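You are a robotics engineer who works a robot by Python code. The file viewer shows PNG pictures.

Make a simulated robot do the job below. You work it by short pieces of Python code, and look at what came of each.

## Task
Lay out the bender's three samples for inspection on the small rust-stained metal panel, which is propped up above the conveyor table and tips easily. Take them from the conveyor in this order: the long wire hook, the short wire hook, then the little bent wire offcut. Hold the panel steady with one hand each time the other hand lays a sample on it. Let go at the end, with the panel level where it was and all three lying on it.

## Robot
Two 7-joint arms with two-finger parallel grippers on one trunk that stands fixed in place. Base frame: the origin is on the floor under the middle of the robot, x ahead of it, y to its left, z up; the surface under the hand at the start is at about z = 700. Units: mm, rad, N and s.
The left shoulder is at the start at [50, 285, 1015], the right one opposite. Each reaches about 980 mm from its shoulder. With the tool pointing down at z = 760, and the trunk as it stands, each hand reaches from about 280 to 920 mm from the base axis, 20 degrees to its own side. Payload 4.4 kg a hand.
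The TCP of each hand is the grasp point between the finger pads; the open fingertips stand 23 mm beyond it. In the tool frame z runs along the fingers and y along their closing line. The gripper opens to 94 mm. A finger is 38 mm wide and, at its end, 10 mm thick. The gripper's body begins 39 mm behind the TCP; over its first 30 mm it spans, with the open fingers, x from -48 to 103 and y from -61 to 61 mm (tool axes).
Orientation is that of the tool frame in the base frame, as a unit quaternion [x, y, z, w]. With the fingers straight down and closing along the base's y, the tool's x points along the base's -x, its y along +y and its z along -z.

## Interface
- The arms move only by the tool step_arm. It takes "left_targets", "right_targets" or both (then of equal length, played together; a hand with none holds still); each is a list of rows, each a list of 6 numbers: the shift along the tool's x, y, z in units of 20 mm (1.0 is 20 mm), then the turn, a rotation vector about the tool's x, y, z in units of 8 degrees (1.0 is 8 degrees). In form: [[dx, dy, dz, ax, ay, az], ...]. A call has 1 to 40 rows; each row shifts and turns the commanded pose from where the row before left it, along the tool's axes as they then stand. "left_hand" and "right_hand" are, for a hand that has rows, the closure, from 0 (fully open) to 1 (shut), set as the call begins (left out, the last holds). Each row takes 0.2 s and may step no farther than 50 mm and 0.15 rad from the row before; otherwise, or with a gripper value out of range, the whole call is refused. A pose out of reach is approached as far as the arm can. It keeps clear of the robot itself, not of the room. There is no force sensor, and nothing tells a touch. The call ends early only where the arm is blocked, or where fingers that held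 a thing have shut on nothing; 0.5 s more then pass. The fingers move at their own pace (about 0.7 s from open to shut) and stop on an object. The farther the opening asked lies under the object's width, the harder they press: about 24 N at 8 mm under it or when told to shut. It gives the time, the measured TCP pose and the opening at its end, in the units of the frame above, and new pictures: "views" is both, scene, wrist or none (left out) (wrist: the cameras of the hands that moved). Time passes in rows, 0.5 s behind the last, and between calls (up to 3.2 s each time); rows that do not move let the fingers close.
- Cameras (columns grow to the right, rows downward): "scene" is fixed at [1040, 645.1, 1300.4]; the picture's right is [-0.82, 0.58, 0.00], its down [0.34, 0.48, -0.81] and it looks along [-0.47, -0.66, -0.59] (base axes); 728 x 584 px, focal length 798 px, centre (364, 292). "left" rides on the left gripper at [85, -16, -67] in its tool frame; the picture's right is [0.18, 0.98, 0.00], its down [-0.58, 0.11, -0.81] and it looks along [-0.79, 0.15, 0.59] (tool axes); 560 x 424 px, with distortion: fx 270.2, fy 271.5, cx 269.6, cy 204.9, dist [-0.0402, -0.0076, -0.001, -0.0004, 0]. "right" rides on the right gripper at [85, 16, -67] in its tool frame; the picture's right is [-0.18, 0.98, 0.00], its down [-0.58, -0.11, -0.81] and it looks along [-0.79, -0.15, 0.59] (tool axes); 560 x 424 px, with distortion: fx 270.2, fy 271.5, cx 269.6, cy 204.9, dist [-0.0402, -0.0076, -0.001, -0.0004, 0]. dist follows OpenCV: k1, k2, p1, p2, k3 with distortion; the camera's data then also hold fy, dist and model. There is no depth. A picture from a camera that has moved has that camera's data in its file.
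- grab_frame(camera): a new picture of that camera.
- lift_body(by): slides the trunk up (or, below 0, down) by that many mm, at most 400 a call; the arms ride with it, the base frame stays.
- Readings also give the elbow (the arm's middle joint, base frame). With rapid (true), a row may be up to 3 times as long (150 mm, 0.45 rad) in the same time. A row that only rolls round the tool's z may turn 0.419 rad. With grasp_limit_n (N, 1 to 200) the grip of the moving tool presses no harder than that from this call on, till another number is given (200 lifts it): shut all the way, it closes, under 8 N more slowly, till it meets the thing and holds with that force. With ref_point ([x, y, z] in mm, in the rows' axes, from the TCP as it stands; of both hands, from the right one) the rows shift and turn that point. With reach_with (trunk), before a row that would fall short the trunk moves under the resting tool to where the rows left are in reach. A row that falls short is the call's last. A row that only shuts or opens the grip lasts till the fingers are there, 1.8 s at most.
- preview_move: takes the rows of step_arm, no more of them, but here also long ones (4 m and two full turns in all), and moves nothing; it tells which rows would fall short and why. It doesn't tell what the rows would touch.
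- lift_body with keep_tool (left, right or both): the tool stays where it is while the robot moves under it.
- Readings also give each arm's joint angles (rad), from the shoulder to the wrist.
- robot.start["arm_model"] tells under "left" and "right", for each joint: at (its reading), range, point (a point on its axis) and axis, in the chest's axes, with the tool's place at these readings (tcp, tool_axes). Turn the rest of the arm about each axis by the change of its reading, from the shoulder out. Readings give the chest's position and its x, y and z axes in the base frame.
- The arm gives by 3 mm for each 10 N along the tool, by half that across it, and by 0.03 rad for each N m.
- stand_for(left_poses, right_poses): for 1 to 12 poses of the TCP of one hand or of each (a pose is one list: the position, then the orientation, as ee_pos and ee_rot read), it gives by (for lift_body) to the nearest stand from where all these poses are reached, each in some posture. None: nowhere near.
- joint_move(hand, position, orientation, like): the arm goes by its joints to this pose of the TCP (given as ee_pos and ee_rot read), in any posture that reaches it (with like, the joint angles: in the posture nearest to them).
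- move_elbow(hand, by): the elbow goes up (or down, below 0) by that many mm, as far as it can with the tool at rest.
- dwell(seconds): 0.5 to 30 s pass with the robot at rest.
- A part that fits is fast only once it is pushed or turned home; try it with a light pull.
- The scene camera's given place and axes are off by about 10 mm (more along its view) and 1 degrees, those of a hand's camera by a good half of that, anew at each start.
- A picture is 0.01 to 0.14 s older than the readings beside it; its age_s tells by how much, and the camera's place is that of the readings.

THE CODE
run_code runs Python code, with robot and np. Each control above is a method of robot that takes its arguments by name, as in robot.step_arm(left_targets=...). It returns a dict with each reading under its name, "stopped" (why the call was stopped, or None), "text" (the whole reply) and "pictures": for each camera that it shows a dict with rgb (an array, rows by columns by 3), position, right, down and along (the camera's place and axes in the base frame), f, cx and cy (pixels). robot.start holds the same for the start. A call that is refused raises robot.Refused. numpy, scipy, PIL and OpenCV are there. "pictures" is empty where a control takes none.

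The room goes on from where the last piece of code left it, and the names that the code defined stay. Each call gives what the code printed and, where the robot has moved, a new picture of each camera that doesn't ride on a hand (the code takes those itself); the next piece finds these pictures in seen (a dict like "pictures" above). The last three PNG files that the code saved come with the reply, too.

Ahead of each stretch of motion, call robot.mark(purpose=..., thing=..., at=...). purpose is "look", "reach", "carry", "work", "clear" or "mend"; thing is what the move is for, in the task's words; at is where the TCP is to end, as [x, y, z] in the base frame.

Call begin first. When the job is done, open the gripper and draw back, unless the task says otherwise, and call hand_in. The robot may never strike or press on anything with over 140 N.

Request:
begin()

```text
The code runs in /workdir/runs/start0.
t: 0.0
left_ee_pos: [575.4, 315.2, 902.8]
left_ee_rot: [0.0, 1.0, 0.0, -0.001]
left_width: 93.9
left_joint angles: [1.129, 0.815, -0.853, 1.84, 1.361, -2.011, 0.869]
left_elbow: [326.4, 579.9, 896.3]
right_ee_pos: [686.2, -168.3, 992.1]
right_ee_rot: [0.001, 1.0, 0.0, 0.0]
right_width: 94.1
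right_joint angles: [1.595, 0.459, -1.265, 1.361, -1.616, 1.885, -2.243]
right_elbow: [436.2, -452.1, 1030.0]
trunk travel left (down, up): [-95.0, 469.0]
chest position: [-0.4, 1.1, 1015.3]
chest axes: [[1.0, 0.0002, 0.0], [-0.0002, 1.0, 0.0], [0.0, 0.0, 1.0]]
at 0 s; pictures: scene
```

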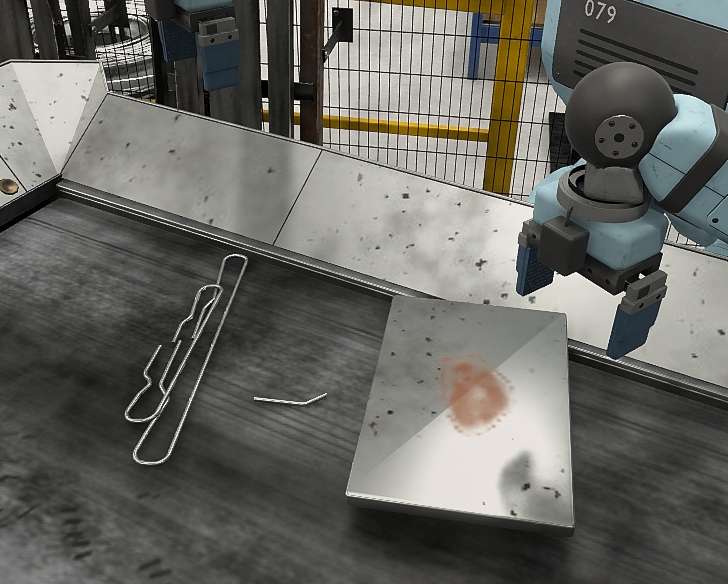

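```python
from PIL import Image
import cv2
print(robot.start.keys())
P={}
for c in ['scene','left','right']:
    r=robot.grab_frame(camera=c)
    p=r['pictures'][c]; P[c]=p
    print(c,{k:v for k,v in p.items() if k!='rgb'})
    Image.fromarray(p['rgb']).resize((p['rgb'].shape[1]*2,p['rgb'].shape[0]*2),Image.LANCZOS).save(c+'.png')
print(robot.start['arm_model'])
```

```text
dict_keys(['stopped', 'text', 't', 'left_ee_pos', 'left_ee_rot', 'left_width', 'left_joint angles', 'left_elbow', 'right_ee_pos', 'right_ee_rot', 'right_width', 'right_joint angles', 'right_elbow', 'trunk travel left (down, up)', 'chest position', 'chest axes', 'pictures', 'arm_model'])
scene {'position': array([1040. ,  645.1, 1300.4]), 'right': array([-0.8164,  0.5774,  0.    ]), 'down': array([ 0.3405,  0.4814, -0.8077]), 'along': array([-0.4664, -0.6594, -0.5897]), 'f': 798.5, 'cx': 364.0, 'cy': 292.0, 'age_s': 0.028}
left {'position': array([490. , 298.6, 970. ]), 'right': array([-1.845e-01,  9.828e-01, -2.000e-04]), 'down': array([0.5817, 0.1094, 0.806 ]), 'along': array([ 0.7922,  0.1486, -0.592 ]), 'f': 270.2, 'cx': 269.6, 'cy': 204.9, 'fy': 271.5, 'dist': array([-0.0402, -0.0076, -0.001 , -0.0004,  0.    ]), 'model': 'radial', 'age_s': 0.031}
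right {'position': array([ 602.8, -152.9, 1058.6]), 'right': array([ 1.835e-01,  9.830e-01, -4.000e-04]), 'down': array([ 0.5817, -0.1082,  0.8061]), 'along': array([ 0.7924, -0.1482, -0.5917]), 'f': 270.2, 'cx': 269.6, 'cy': 204.9, 'fy': 271.5, 'dist': array([-0.0402, -0.0076, -0.001 , -0.0004,  0.    ]), 'model': 'radial', 'age_s': 0.018}
{'left': {'at': [1.1287, 0.81489, -0.85259, 1.83905, 1.36205, -2.0101, 0.86882], 'range': [[-1.15192, 2.96706], [-0.40143, 2.56563], [-2.56563, 2.56563], [0.03491, 2.51327], [-2.86234, 2.86234], [-2.00713, 2.00713], [-3.00197, 3.00197]], 'point': [[50.0, 209.4, 0.0], [50.0, 285.0, 0.0], [128.1, 376.7, -37.0], [325.9, 580.3, -116.1], [416.9, 503.1, -65.4], [575.9, 315.2, 50.2], [575.9, 315.2, -4.8]], 'axis': [[0.0, -1.0, 0.0], [0.4279, 0.0, 0.9038], [-0.62, -0.7276, 0.2935], [0.1105, -0.4514, -0.8855], [-0.5847, 0.6909, -0.4252], [-0.7633, -0.646, 0.0], [0.0001, -0.0001, 1.0]], 'slides': [False, False, False, False, False, False, False], 'tcp': [575.9, 315.2, -111.8], 'tool_axes': [[-1.0, -0.0003, 0.0001], [-0.0003, 1.0, 0.0001], [-0.0001, 0.0001, -1.0]]}, 'right': {'at': [1.5961, 0.45972, -1.26554, 1.36171, -1.61548, 1.88496, -2.24327], 'range': [[-1.15192, 2.96706], [-0.40143, 2.56563], [-2.56563, 2.56563], [0.03491, 2.51327], [-2.86234, 2.86234], [-2.00713, 2.00713], [-3.00197, 3.00197]], 'point': [[50.0, -209.4, 0.0], [50.0, -285.0, 0.0], [162.9, -340.9, 2.8], [434.6, -454.2, 15.7], [526.2, -371.2, 54.4], [687.3, -168.8, 138.5], [687.3, -168.8, 83.5]], 'axis': [[0.0, -1.0, 0.0], [0.0252, 0.0, -0.9997], [0.8959, -0.4436, 0.0226], [-0.1573, -0.2693, 0.9501], [0.5923, 0.7441, 0.309], [-0.7824, 0.6227, 0.0], [0.0, 0.0001, -1.0]], 'slides': [False, False, False, False, False, False, False], 'tcp': [687.3, -168.8, -23.5], 'tool_axes': [[-1.0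, -0.0003, 0.0], [-0.0003, 1.0, 0.0001], [0.0, 0.0001, -1.0]]}}
at 0 s; pictures: scene.png, left.png, right.png
```

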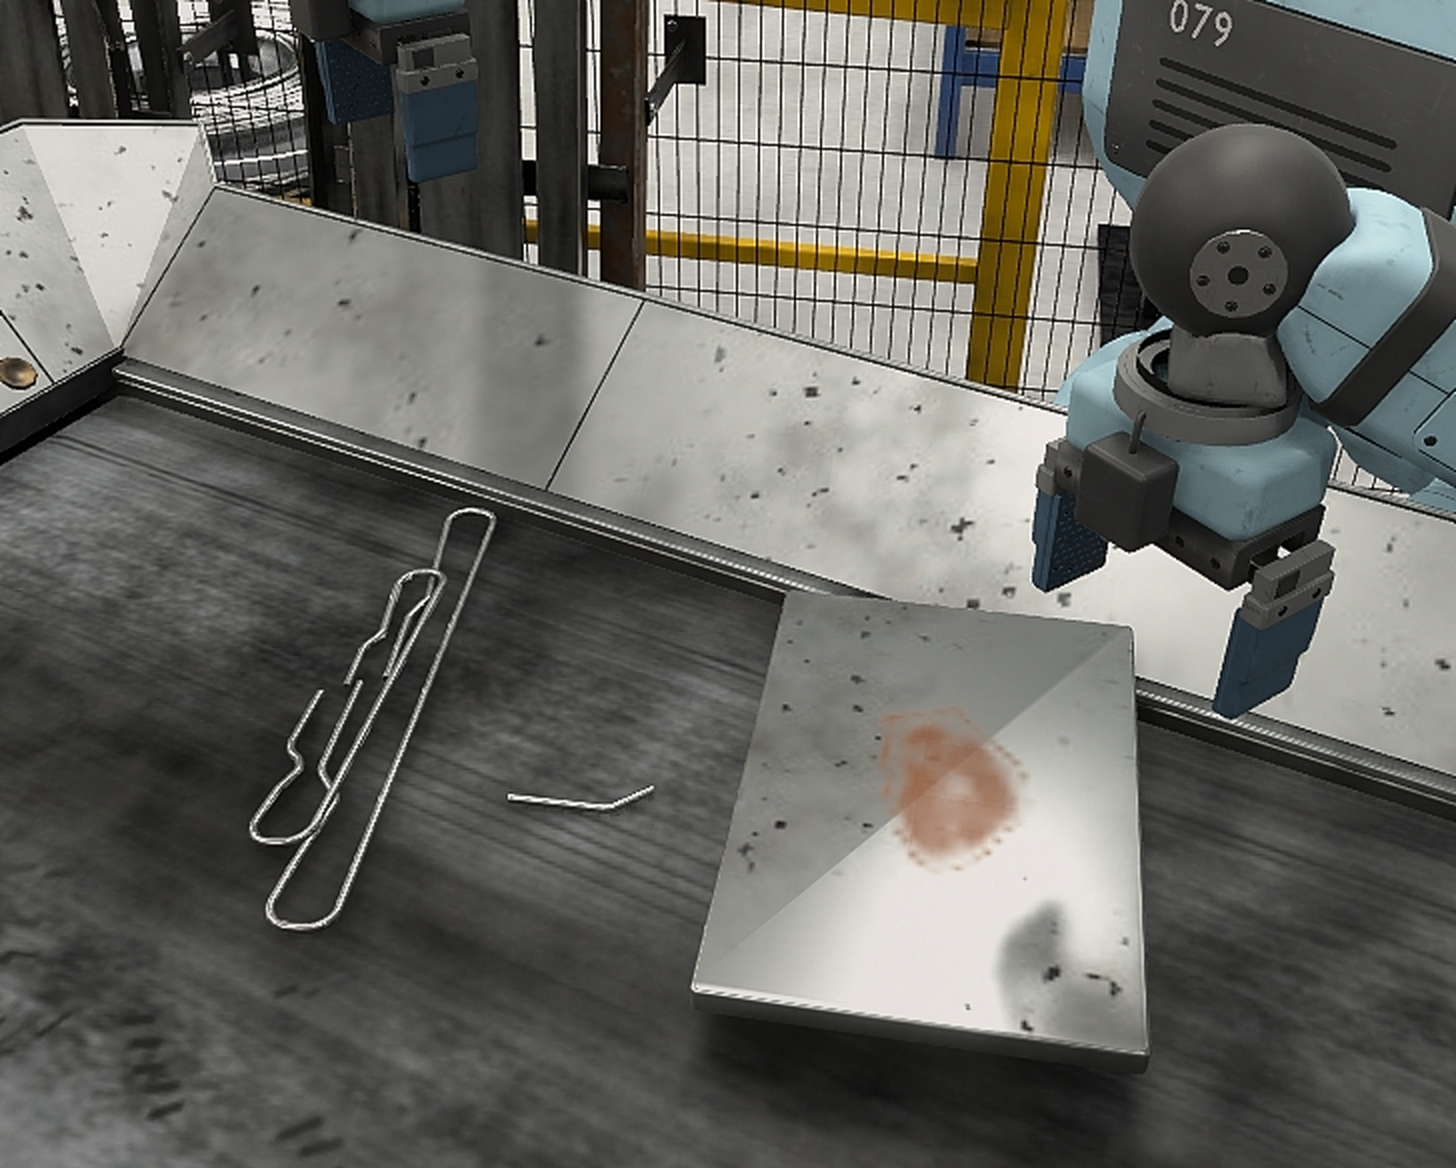

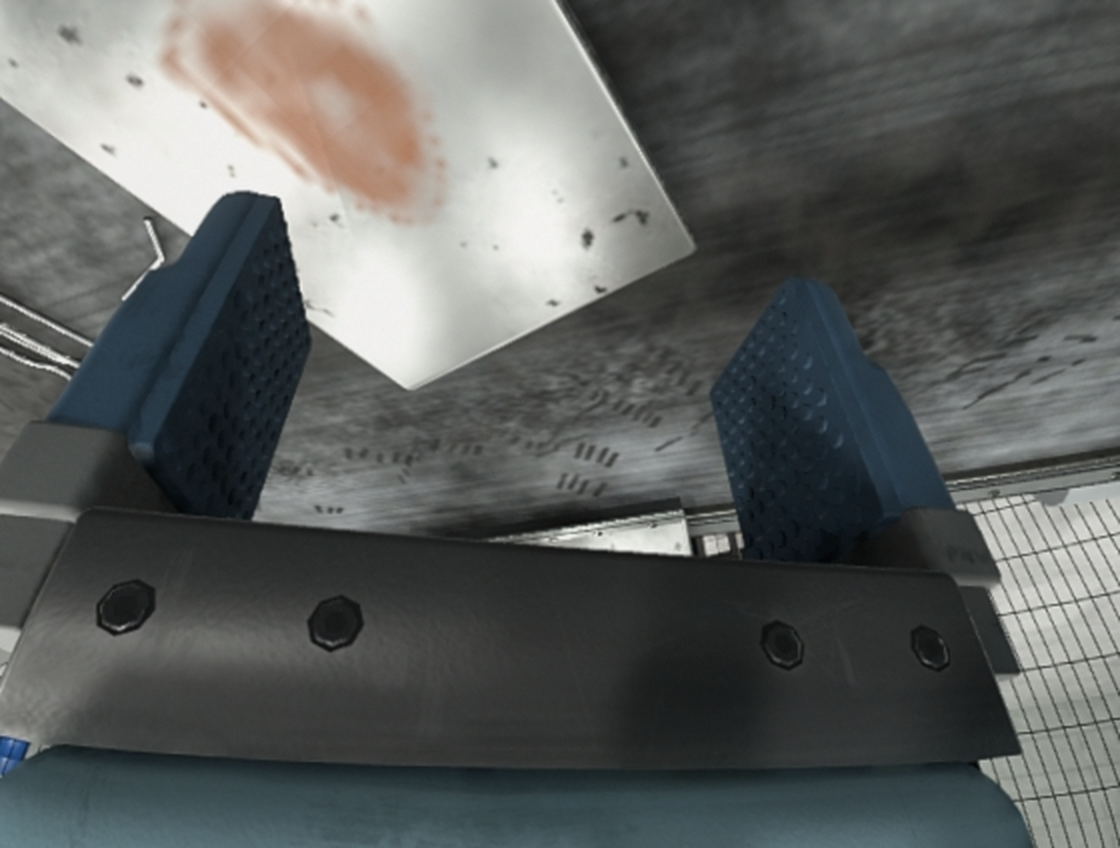

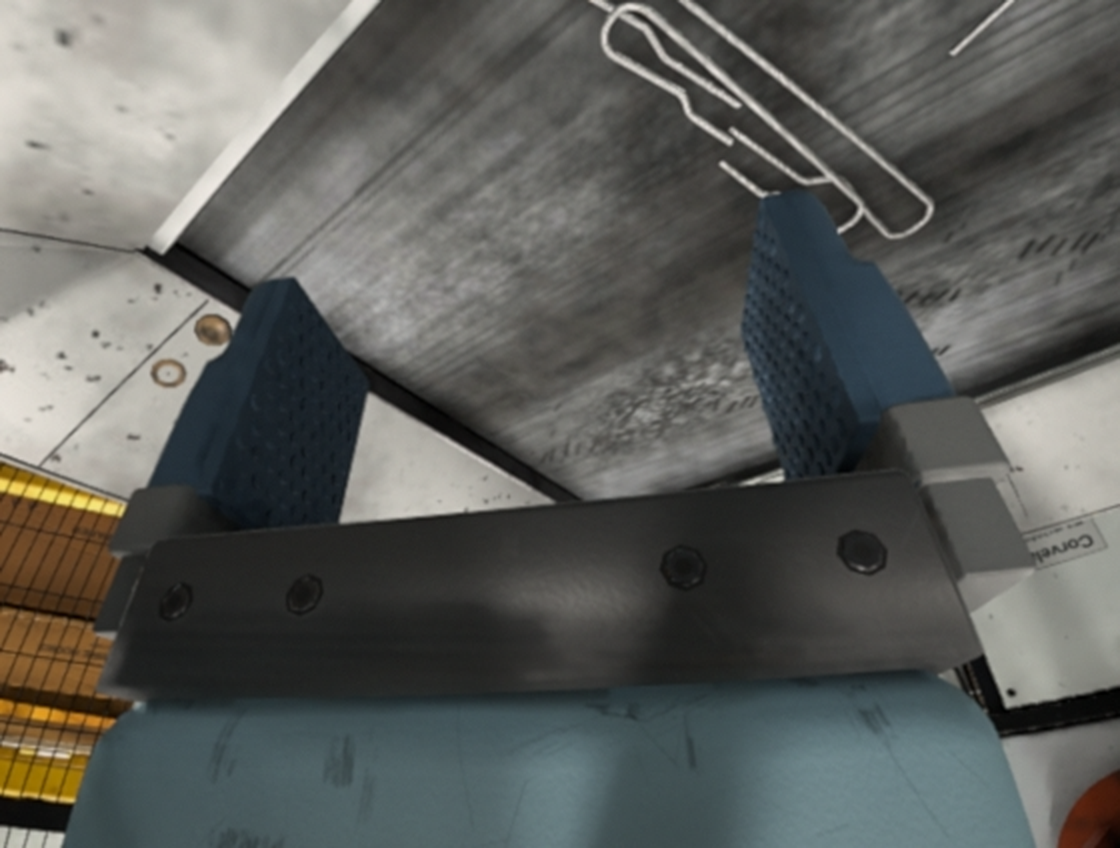

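```python
from scipy.spatial.transform import Rotation as R
def ray(p,u,v):
    if 'dist' in p:
        K=np.array([[p['f'],0,p['cx']],[0,p['fy'],p['cy']],[0,0,1.]])
        x,y=cv2.undistortPoints(np.array([[[u,v]]],float),K,np.array(p['dist'],float))[0,0]
    else:
        x,y=(u-p['cx'])/p['f'],(v-p['cy'])/p['f']
    d=p['right']*x+p['down']*y+p['along']
    return np.array(p['position'],float),d/np.linalg.norm(d)
def onz(p,u,v,z):
    o,d=ray(p,u,v); return o+d*(z-o[2])/d[2]
def proj(p,X):
    X=np.atleast_2d(np.array(X,float))-p['position']
    c=np.stack([X@p['right'],X@p['down'],X@p['along']],1)
    if 'dist' in p:
        K=np.array([[p['f'],0,p['cx']],[0,p['fy'],p['cy']],[0,0,1.]])
        return cv2.projectPoints(c,np.zeros(3),np.zeros(3),K,np.array(p['dist'],float))[0][:,0]
    return np.stack([p['cx']+p['f']*c[:,0]/c[:,2],p['cy']+p['f']*c[:,1]/c[:,2]],1)
def tri(*obs):
    A=np.zeros((3,3));b=np.zeros(3);rs=[]
    for p,u,v in obs:
        o,d=ray(p,u,v);M=np.eye(3)-np.outer(d,d);A+=M;b+=M@o;rs.append((o,M))
    X=np.linalg.solve(A,b)
    return X.round(1),[round(float(np.linalg.norm(M@(X-o))),1) for o,M in rs]
def crop(p,box,s,name,grid=None):
    im=Image.fromarray(p['rgb']).crop(box); im=im.resize((im.width*s,im.height*s),Image.BICUBIC)
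    if grid:
        from PIL import ImageDraw
        d=ImageDraw.Draw(im)
        for x in range((box[0]//grid+1)*grid,box[2],grid):
            X=(x-box[0]+.5)*s; d.line([(X,0),(X,8)],fill=(255,255,0)); d.text((X+2,8),str(x),fill=(255,255,0))
        for y in range((box[1]//grid+1)*grid,box[3],grid):
            Y=(y-box[1]+.5)*s; d.line([(0,Y),(8,Y)],fill=(255,255,0)); d.text((10,Y-5),str(y),fill=(255,255,0))
    im.save(name)
S,L,Rr=P['scene'],P['left'],P['right']
print('panel near-left',tri((S,346.5,493.5),(L,205,194.5)))
print('panel near-right',tri((S,574,526.5),(L,347.5,124)))
print('spot',tri((S,526,486.5),(L,293.5,118.5)))
print('offcut tip',tri((S,326.5,394),(L,73.5,109)))
print('offcut bend',tri((S,305,403),(L,80.5,130)))
print('offcut end',tri((S,254.5,398.5),(Rr,476,27)))
print('hook ends',tri((S,160,345),(Rr,360.5,81)),tri((S,173.5,341.5),(Rr,365.5,71.5)),tri((S,180,340.5),(Rr,366,64.5)),tri((S,193,338),(Rr,370,53)))
crop(S,(100,230,350,480),5,'a.png',20)
crop(S,(320,270,620,570),4,'b.png',20)
crop(Rr,(280,0,520,140),6,'c.png',20)
```

```text
panel near-left (array([786.2, 263.2, 745.3]), [2.8, 2.8])
panel near-right (array([645.9, 403. , 743.9]), [5.3, 5.3])
spot (array([649.7, 348.4, 743.8]), [4.4, 4.4])
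offcut tip (array([708.4, 107.4, 702.3]), [1.4, 1.4])
offcut bend (array([736.1, 107.8, 705.4]), [0.8, 0.8])
offcut end (array([772.4,  69. , 702.6]), [3.3, 3.3])
hook ends (array([820.4, -67.7, 706. ]), [3.4, 3.4]) (array([806.1, -62.4, 708.2]), [3.0, 3.0]) (array([798.1, -62.2, 706. ]), [3.3, 3.3]) (array([783.7, -58.2, 705.8]), [3.1, 3.1])
at 0 s; pictures: a.png, b.png, c.png
```

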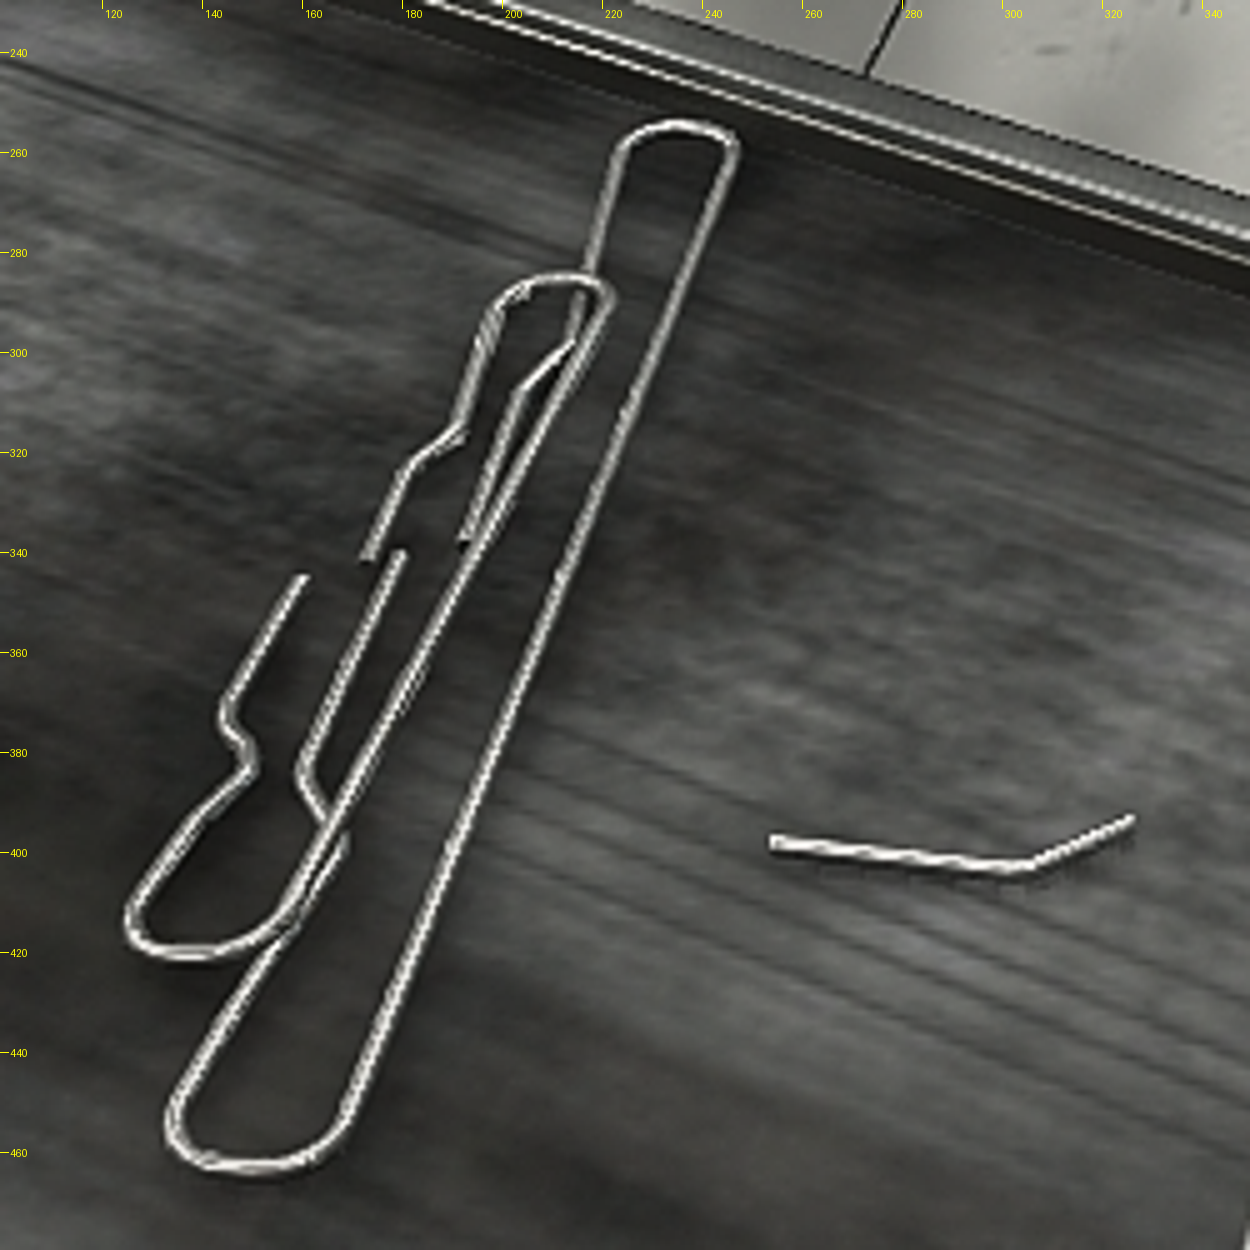

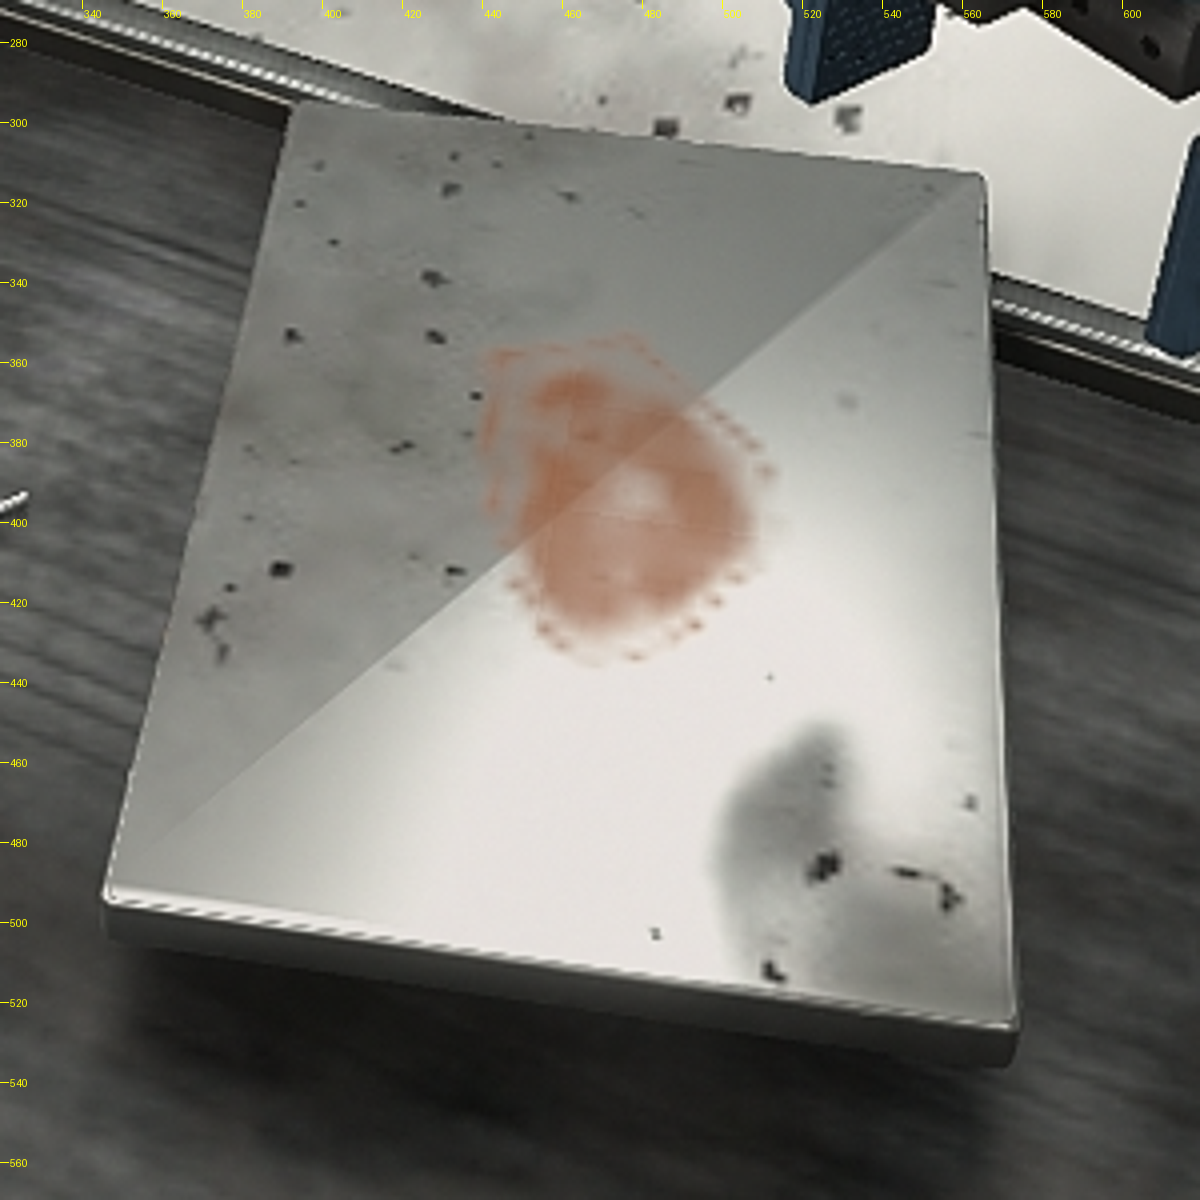

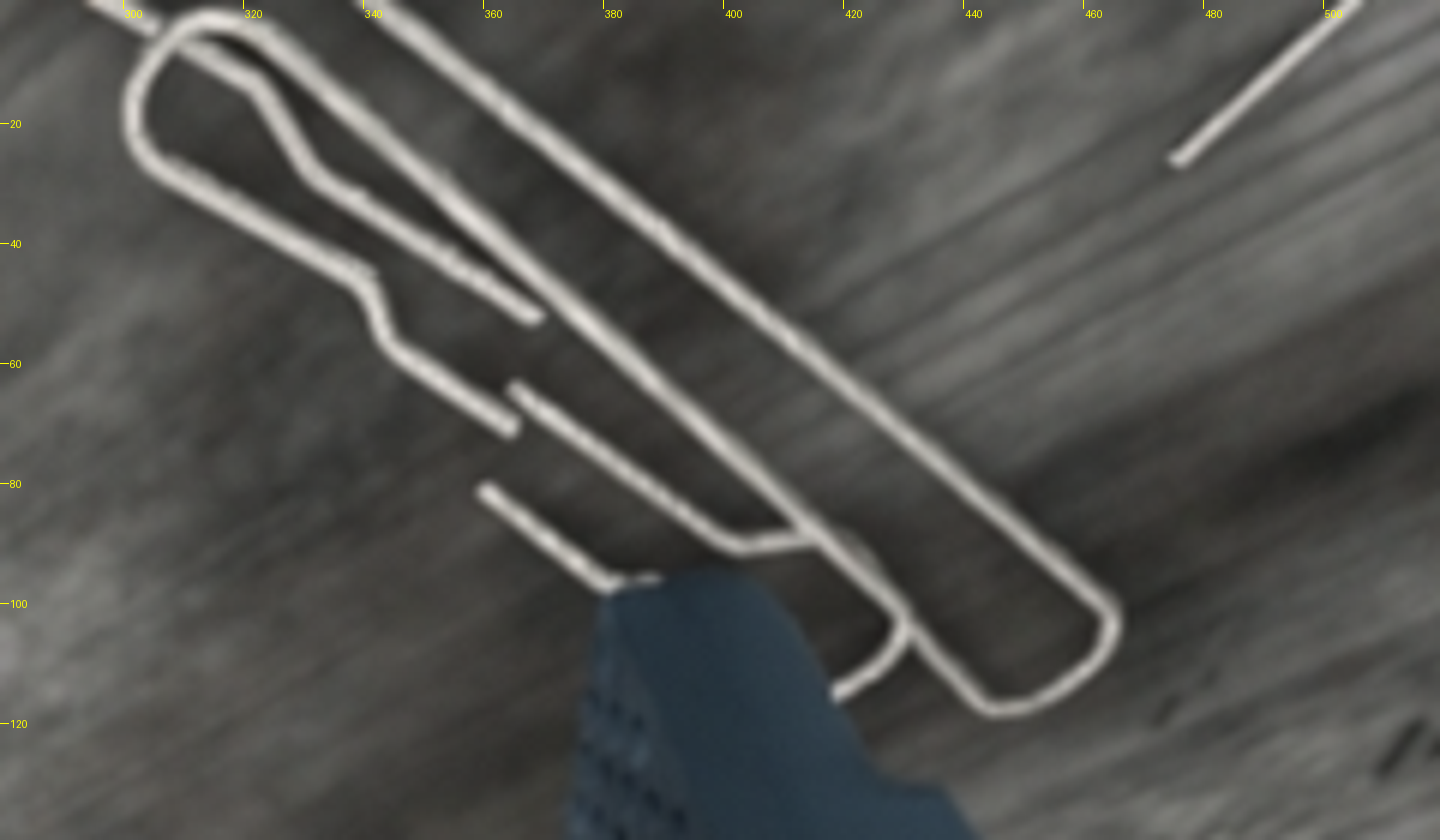

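```python
from PIL import ImageDraw
def topdown(p,z,xr,yr,s,name,step=50):
    # image: up = +x, left = +y
    xs=np.arange(xr[1],xr[0],-1/s); ys=np.arange(yr[1],yr[0],-1/s)
    X,Y=np.meshgrid(xs,ys,indexing='ij')
    pts=np.stack([X.ravel(),Y.ravel(),np.full(X.size,z)],1)
    D=pts-p['position']; c=np.stack([D@p['right'],D@p['down'],D@p['along']],1)
    x=c[:,0]/c[:,2];y=c[:,1]/c[:,2]; r2=x*x+y*y
    bad=(c[:,2]<=1)|(r2>2.6)
    if 'dist' in p:
        k1,k2,p1,p2,k3=p['dist']; k=1+k1*r2+k2*r2*r2
        x,y=x*k+2*p1*x*y+p2*(r2+2*x*x),y*k+p1*(r2+2*y*y)+2*p2*x*y
    u=p['cx']+p['f']*x; v=p['cy']+p.get('fy',p['f'])*y
    u[bad]=-10
    im=cv2.remap(p['rgb'],u.reshape(X.shape).astype(np.float32),v.reshape(X.shape).astype(np.float32),cv2.INTER_CUBIC)
    im=Image.fromarray(im); d=ImageDraw.Draw(im)
    for gx in range(int(np.ceil(xr[0]/step))*step,xr[1],step):
        for gy in range(int(np.ceil(yr[0]/step))*step,yr[1],step):
            U=(yr[1]-gy)*s;V=(xr[1]-gx)*s
            d.line([(U-3,V),(U+3,V)],fill=(255,255,0));d.line([(U,V-3),(U,V+3)],fill=(255,255,0))
        d.text((2,(xr[1]-gx)*s),'x%d'%gx,fill=(0,255,255))
    for gy in range(int(np.ceil(yr[0]/step))*step,yr[1],step):
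        d.text(((yr[1]-gy)*s,2),'y%d'%gy,fill=(0,255,255))
    if name: im.save(name)
    return im
topdown(S,703,(350,1000),(-300,500),1.6,'a.png')
topdown(S,704,(620,950),(-250,150),3,'b.png')
topdown(Rr,704,(620,950),(-250,150),3,'c.png')
C=[onz(S,u,v,744) for u,v in [(346,493),(574,526.5),(565.5,313),(393,295)]]
print(np.round(C,1)); print([np.linalg.norm(C[i]-C[i-1]) for i in range(4)], np.mean(C,0))
print(onz(S,235,254,703),onz(S,149,463,703),onz(S,213,285,707),onz(S,137,420,707))
```

```text
[[785.8 258.3 744. ]
 [649.  398.7 744. ]
 [435.8 188.8 744. ]
 [575.6  47.5 744. ]]
[np.float64(297.75421736829423), np.float64(196.0259403492479), np.float64(299.2098401419108), np.float64(198.7582895198785)] [611.53118396 223.33759966 744.        ]
[ 659.93483817 -195.40302591  703.        ] [903.97065896  87.5660753  703.        ] [ 719.17131418 -142.00902051  707.        ] [891.70338431  29.25565168 707.        ]
at 0 s; pictures: a.png, b.png, c.png
```

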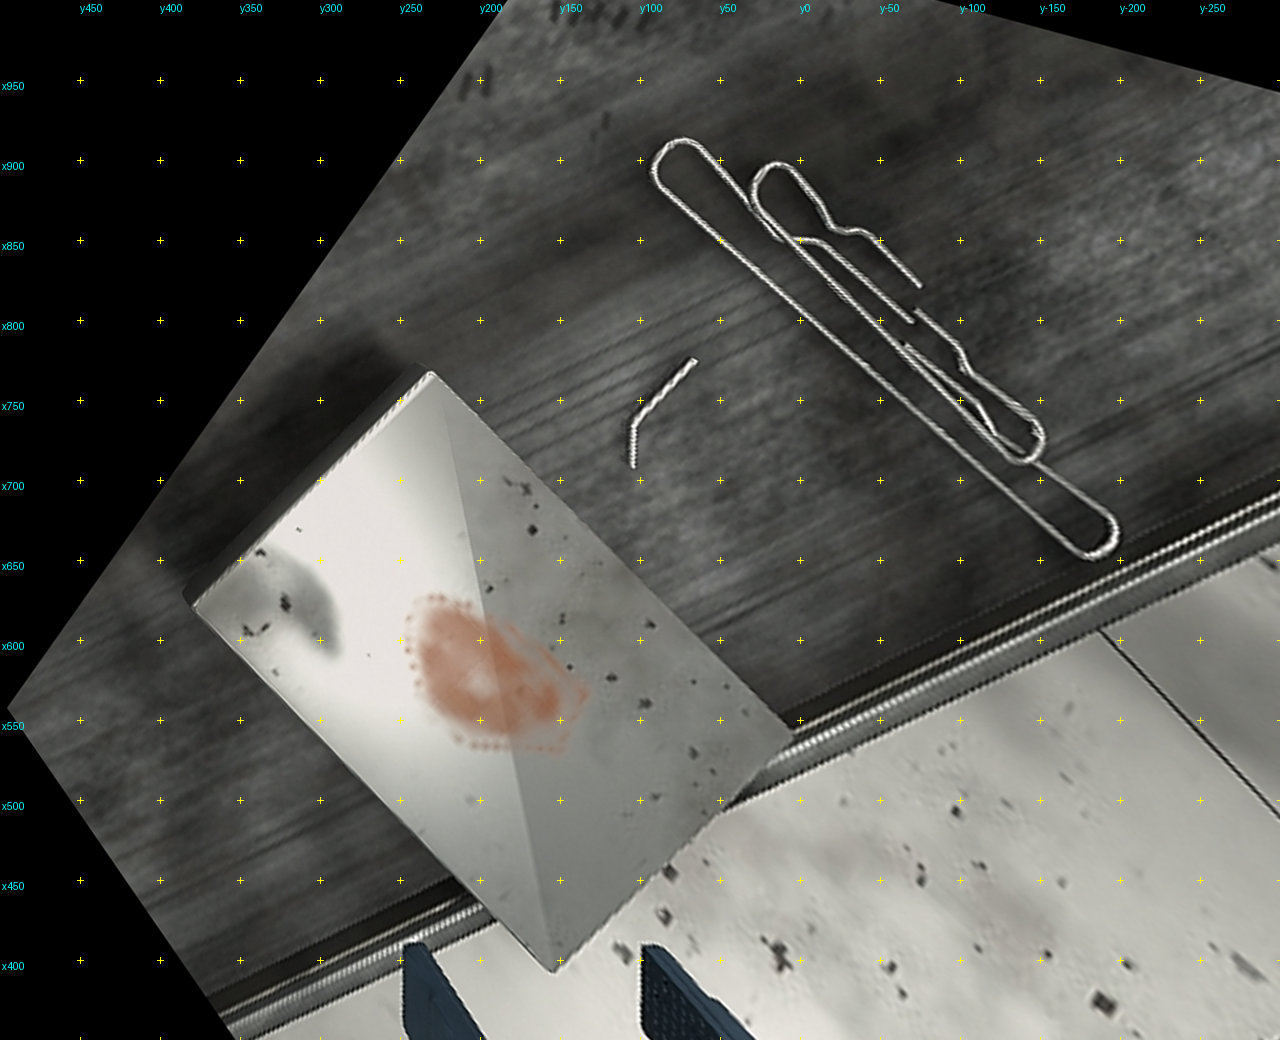

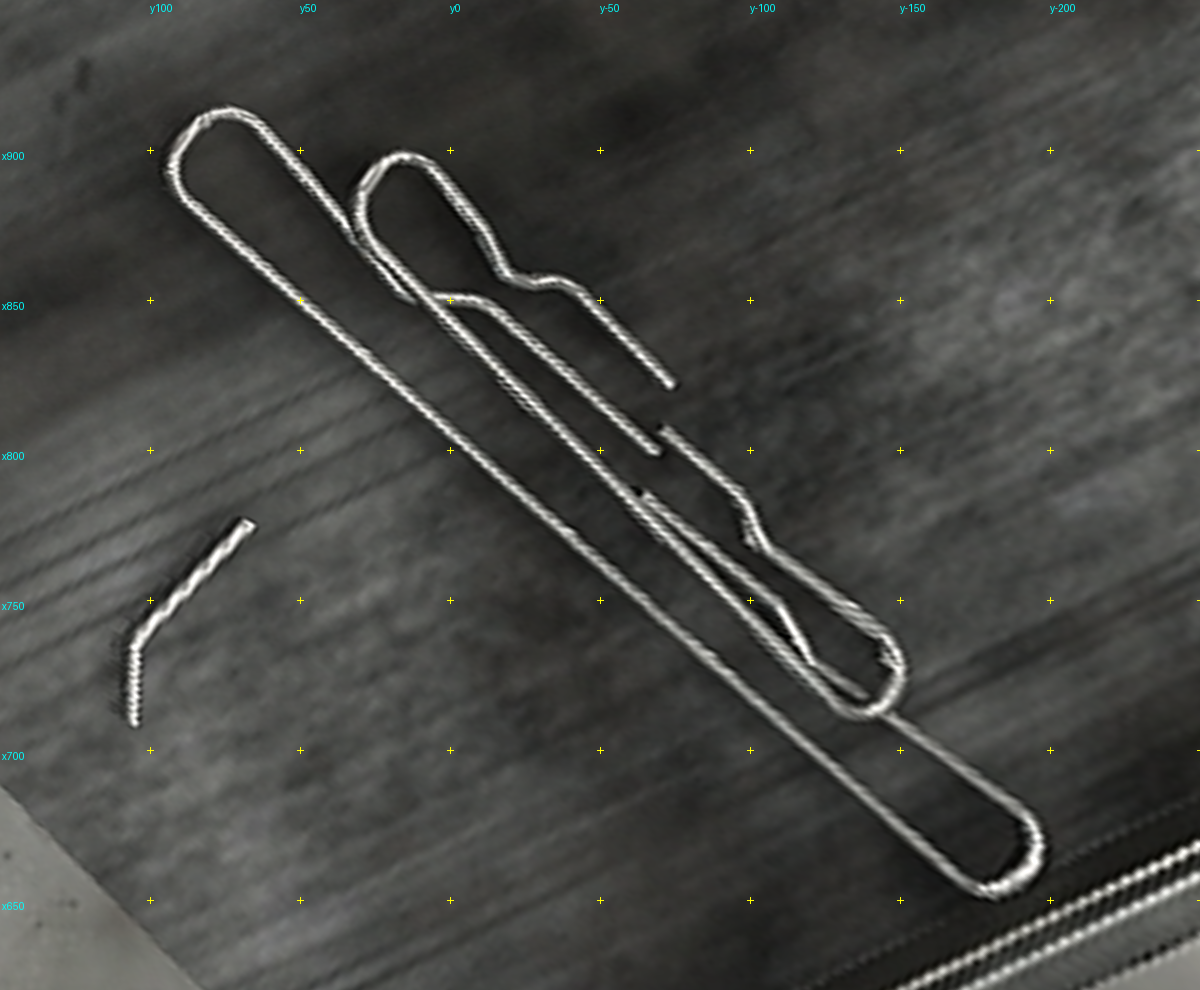

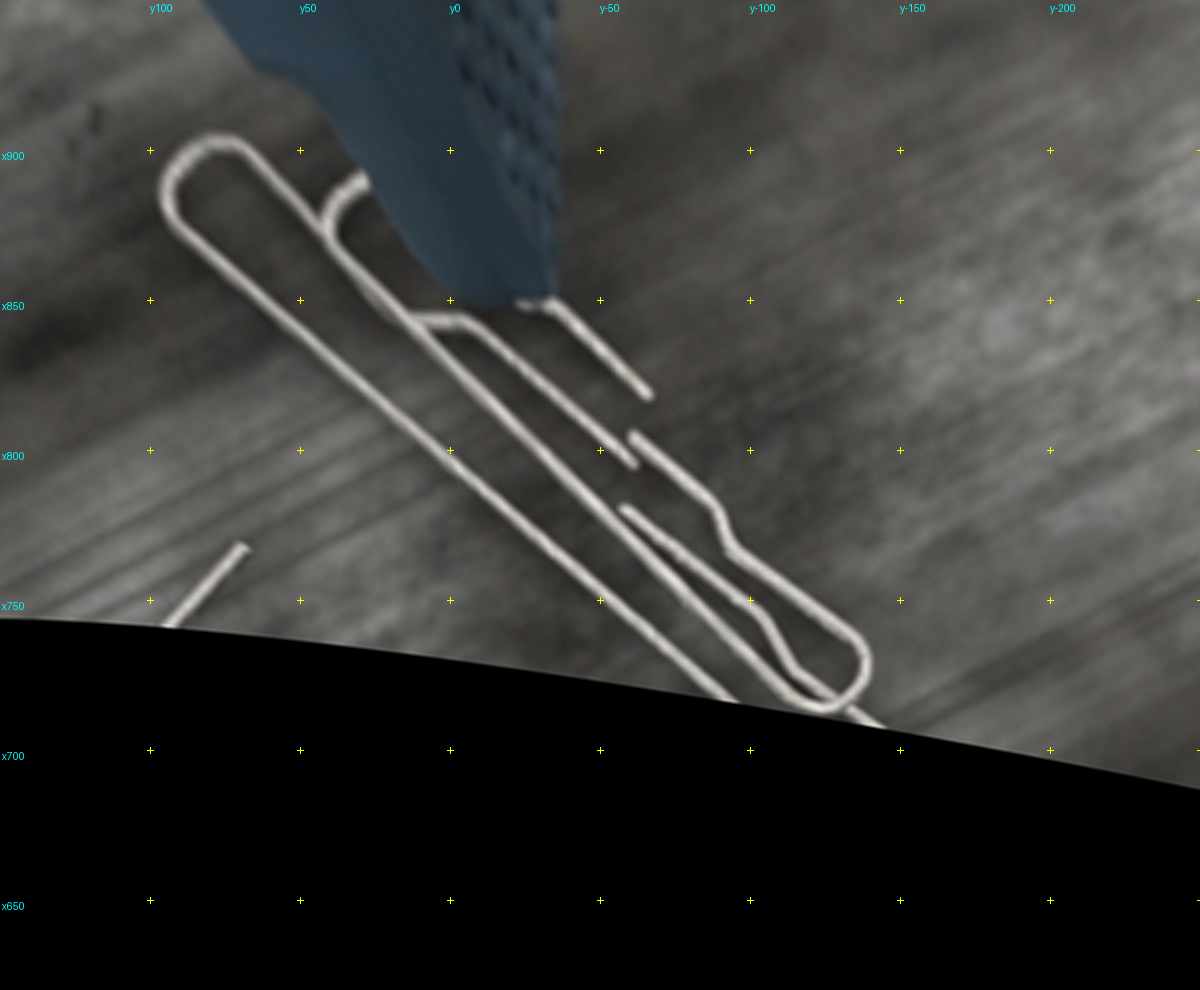

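```python
crop(S,(0,40,340,280),4,'a.png',20)
crop(Rr,(0,0,300,270),4,'b.png',20)
crop(S,(490,50,728,370),4,'c.png',20)
```

```text
at 0 s; pictures: a.png, b.png, c.png
```

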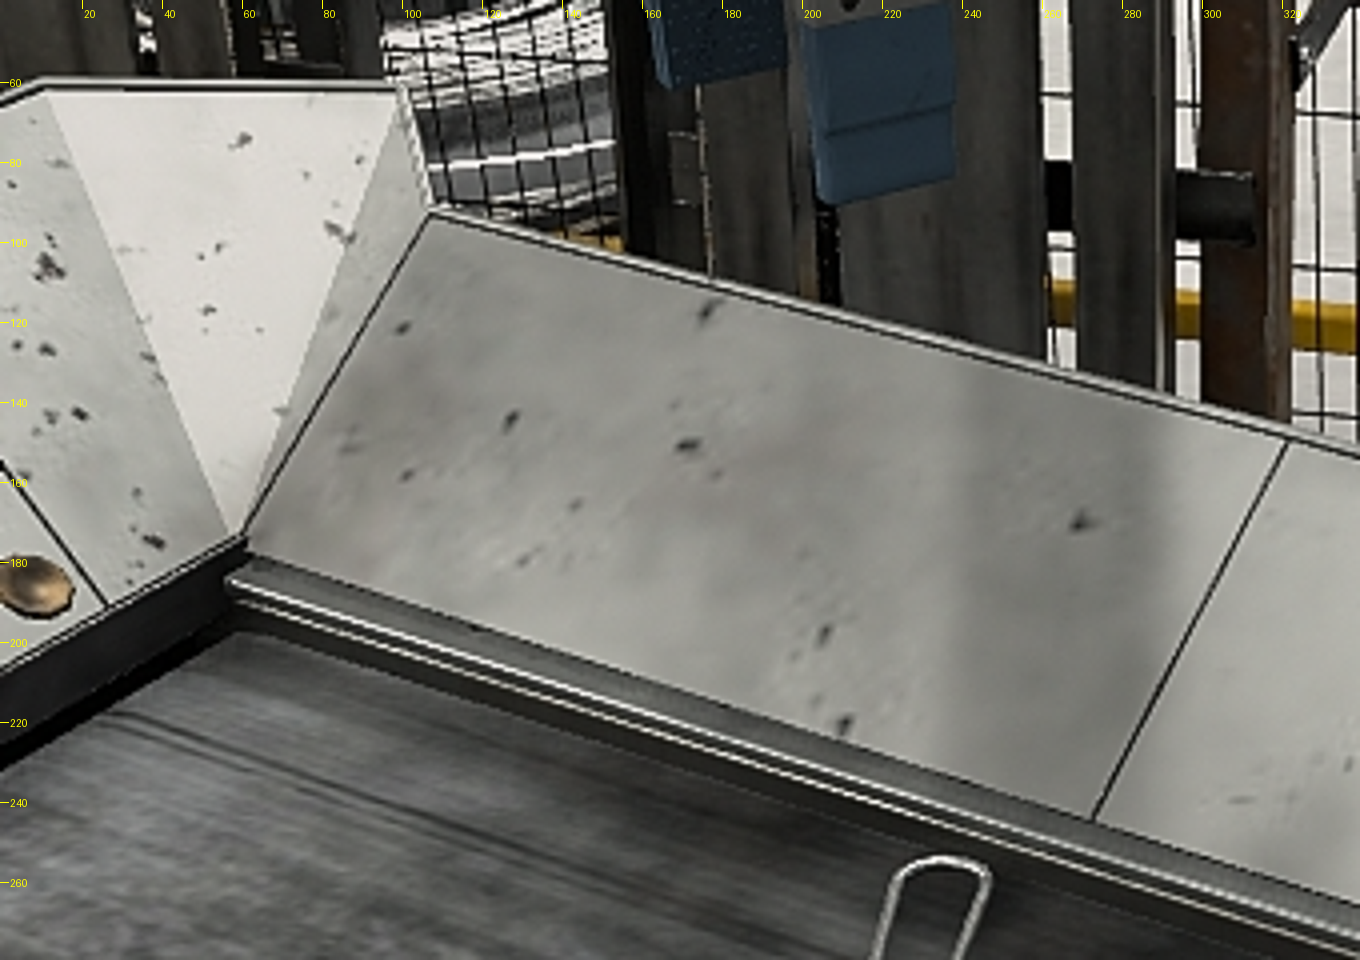

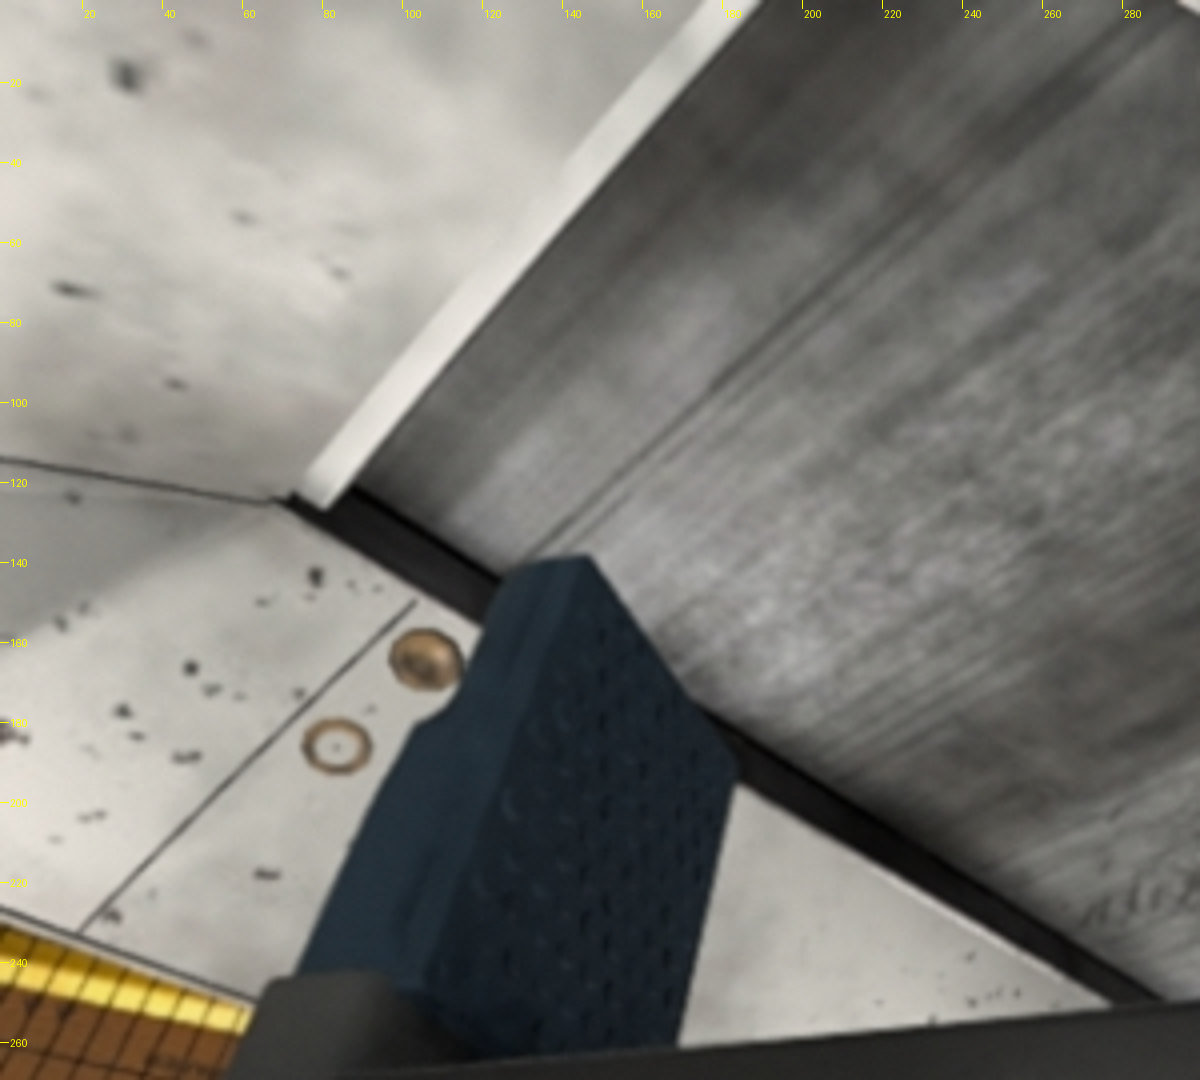

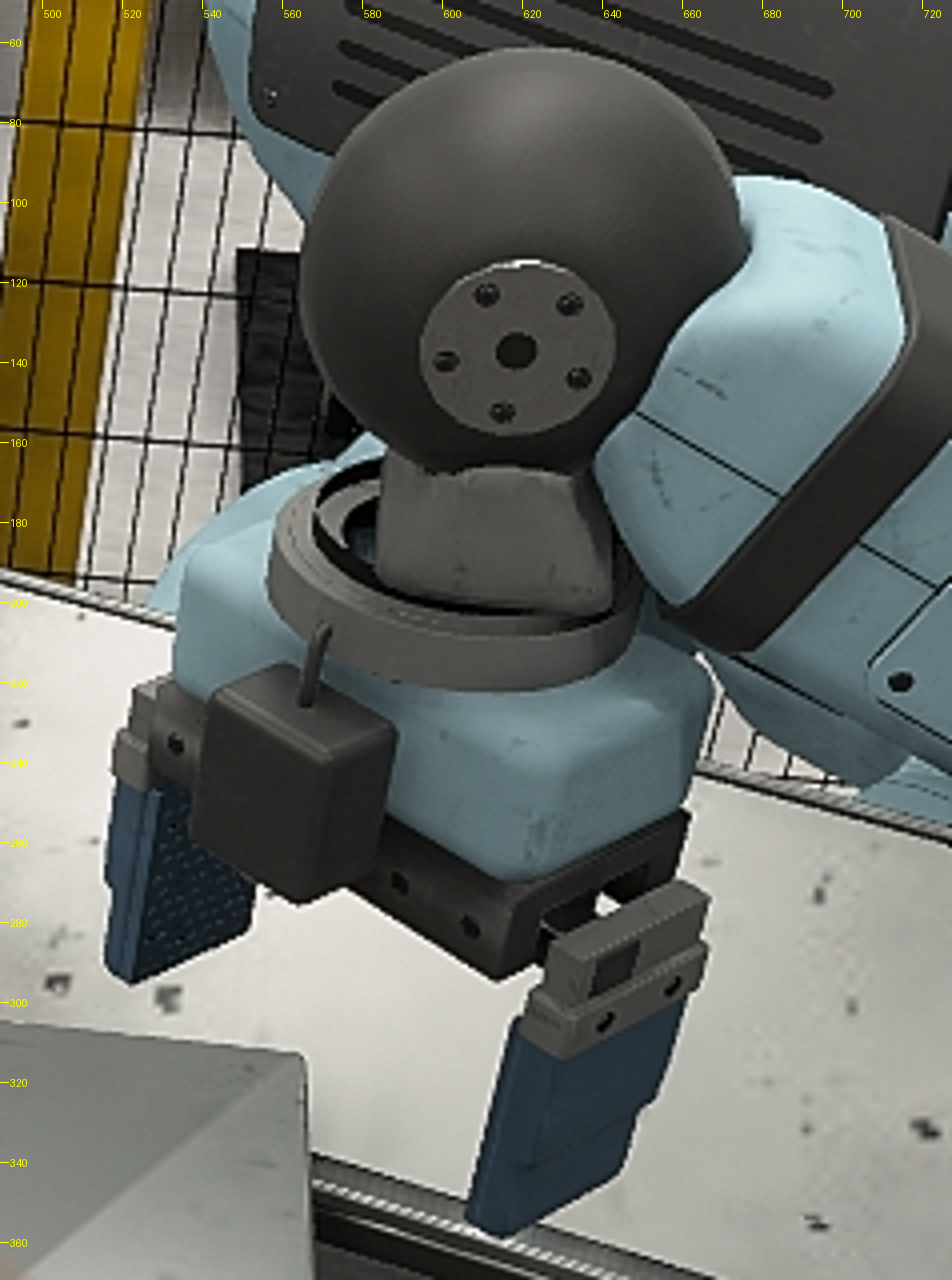

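```python
m=[('rail end',(56.5,184),(80,126)),('spot',(171,150.5),(30.5,18)),('spot2',(127,144),(16,71.5)),('spot3',(101,158),(43,95)),('spot4',(143,165),(59.5,53)),('sp5',(130,179),(84,67)),('sp6',(37.5,174.5),(78,143)),('sp7',(19,142.5),(47,166)),('seam',(26,190.5),(103,149.5)),('sp8',(11,126),(30,177))]
for n,a,b in m: print(n,tri((S,*a),(Rr,*b)))
for z in (715,720,725,730):
    a=onz(S,56.5,184,z);b=onz(S,620,358,z); d=(b-a)/np.linalg.norm(b-a); print(z,a.round(),b.round(),d.round(3))
a=onz(S,56.5,184,720);b=onz(S,620,358,720); dr=(b-a)/np.linalg.norm(b-a); nr=np.array([dr[1],-dr[0],0]); rail0=a
for n,aa,bb in m:
    X,_=tri((S,*aa),(Rr,*bb)); print(n,round((X-rail0)@nr),X[2])
# top edge of guard: seam perpendicular to rail
s0=onz(S,273,244,720)
for z in (760,780,800,820,840):
    X=onz(S,321,149,z); print(z,round((X-s0)@dr),round((X-rail0)@nr))
# check scene cam against fingers
for h in ('left','right'):
    p=np.array(robot.start[h+'_ee_pos']);Rm=R.from_quat(robot.start[h+'_ee_rot']).as_matrix()
    for t in ([-19,-47,23],[19,-47,23],[-19,57,23],[19,57,23],[0,0,-162]):
        print(h,t,proj(S,p+Rm@np.array(t)).round(1),proj(P[h],p+Rm@np.array(t)).round(1))
```

```text
rail end (array([ 801.6, -488.4,  722.9]), [2.4, 2.4])
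spot (array([ 649.6, -397.7,  771.9]), [2.3, 2.3])
spot2 (array([ 692.1, -464.3,  767.8]), [2.2, 2.2])
spot3 (array([ 732.1, -473.6,  751.8]), [2.7, 2.7])
spot4 (array([ 691.2, -408.4,  755.4]), [2.9, 2.9])
sp5 (array([ 716.2, -401.9,  742.7]), [3.0, 3.0])
sp6 (array([ 821.4, -502. ,  738. ]), [3.5, 3.5])
sp7 (array([ 826.9, -547.2,  773.6]), [3.3, 3.3])
seam (array([ 847.2, -478.7,  729.9]), [3.3, 3.3])
sp8 (array([ 827.6, -570.5,  791.6]), [3.4, 3.4])
715 [ 799. -509.  715.] [416. 258. 715.] [-0.447  0.895  0.   ]
720 [ 801. -499.  720.] [421. 261. 720.] [-0.447  0.895  0.   ]
725 [ 803. -489.  725.] [426. 264. 725.] [-0.447  0.895  0.   ]
730 [ 805. -479.  730.] [432. 268. 730.] [-0.447  0.895  0.   ]
rail end 5 722.9
spot -90 771.9
spot2 -82 767.8
spot3 -50 751.8
spot4 -58 755.4
sp5 -32 742.7
sp6 17 738.0
sp7 2 773.6
seam 51 729.9
sp8 -8 791.6
760 -47 -221
780 -25 -186
800 -4 -151
820 18 -116
840 40 -81
left [-19, -47, 23] [[529.7 299.4]] [[169.3 173.4]]
left [19, -47, 23] [[560.  284.9]] [[158.8 105.9]]
left [-19, 57, 23] [[623.  363.1]] [[366.6 197.6]]
left [19, 57, 23] [[653.9 345.3]] [[406.7 145.2]]
left [0, 0, -162] [[626.7 115.6]] [[   -209.8 -126176.1]]
right [-19, -47, 23] [[169.9  65.5]] [[189.6 193.8]]
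right [19, -47, 23] [[200.   58.8]] [[152.6 138.3]]
right [-19, 57, 23] [[210.4  94.3]] [[394.3 169.1]]
right [19, 57, 23] [[242.1  86.5]] [[412.5  98.4]]
right [0, 0, -162] [[ 180.7 -107.3]] [[-4.5000e+01 -3.0268e+05]]
at 0 s; pictures: none, as the robot has not moved
```

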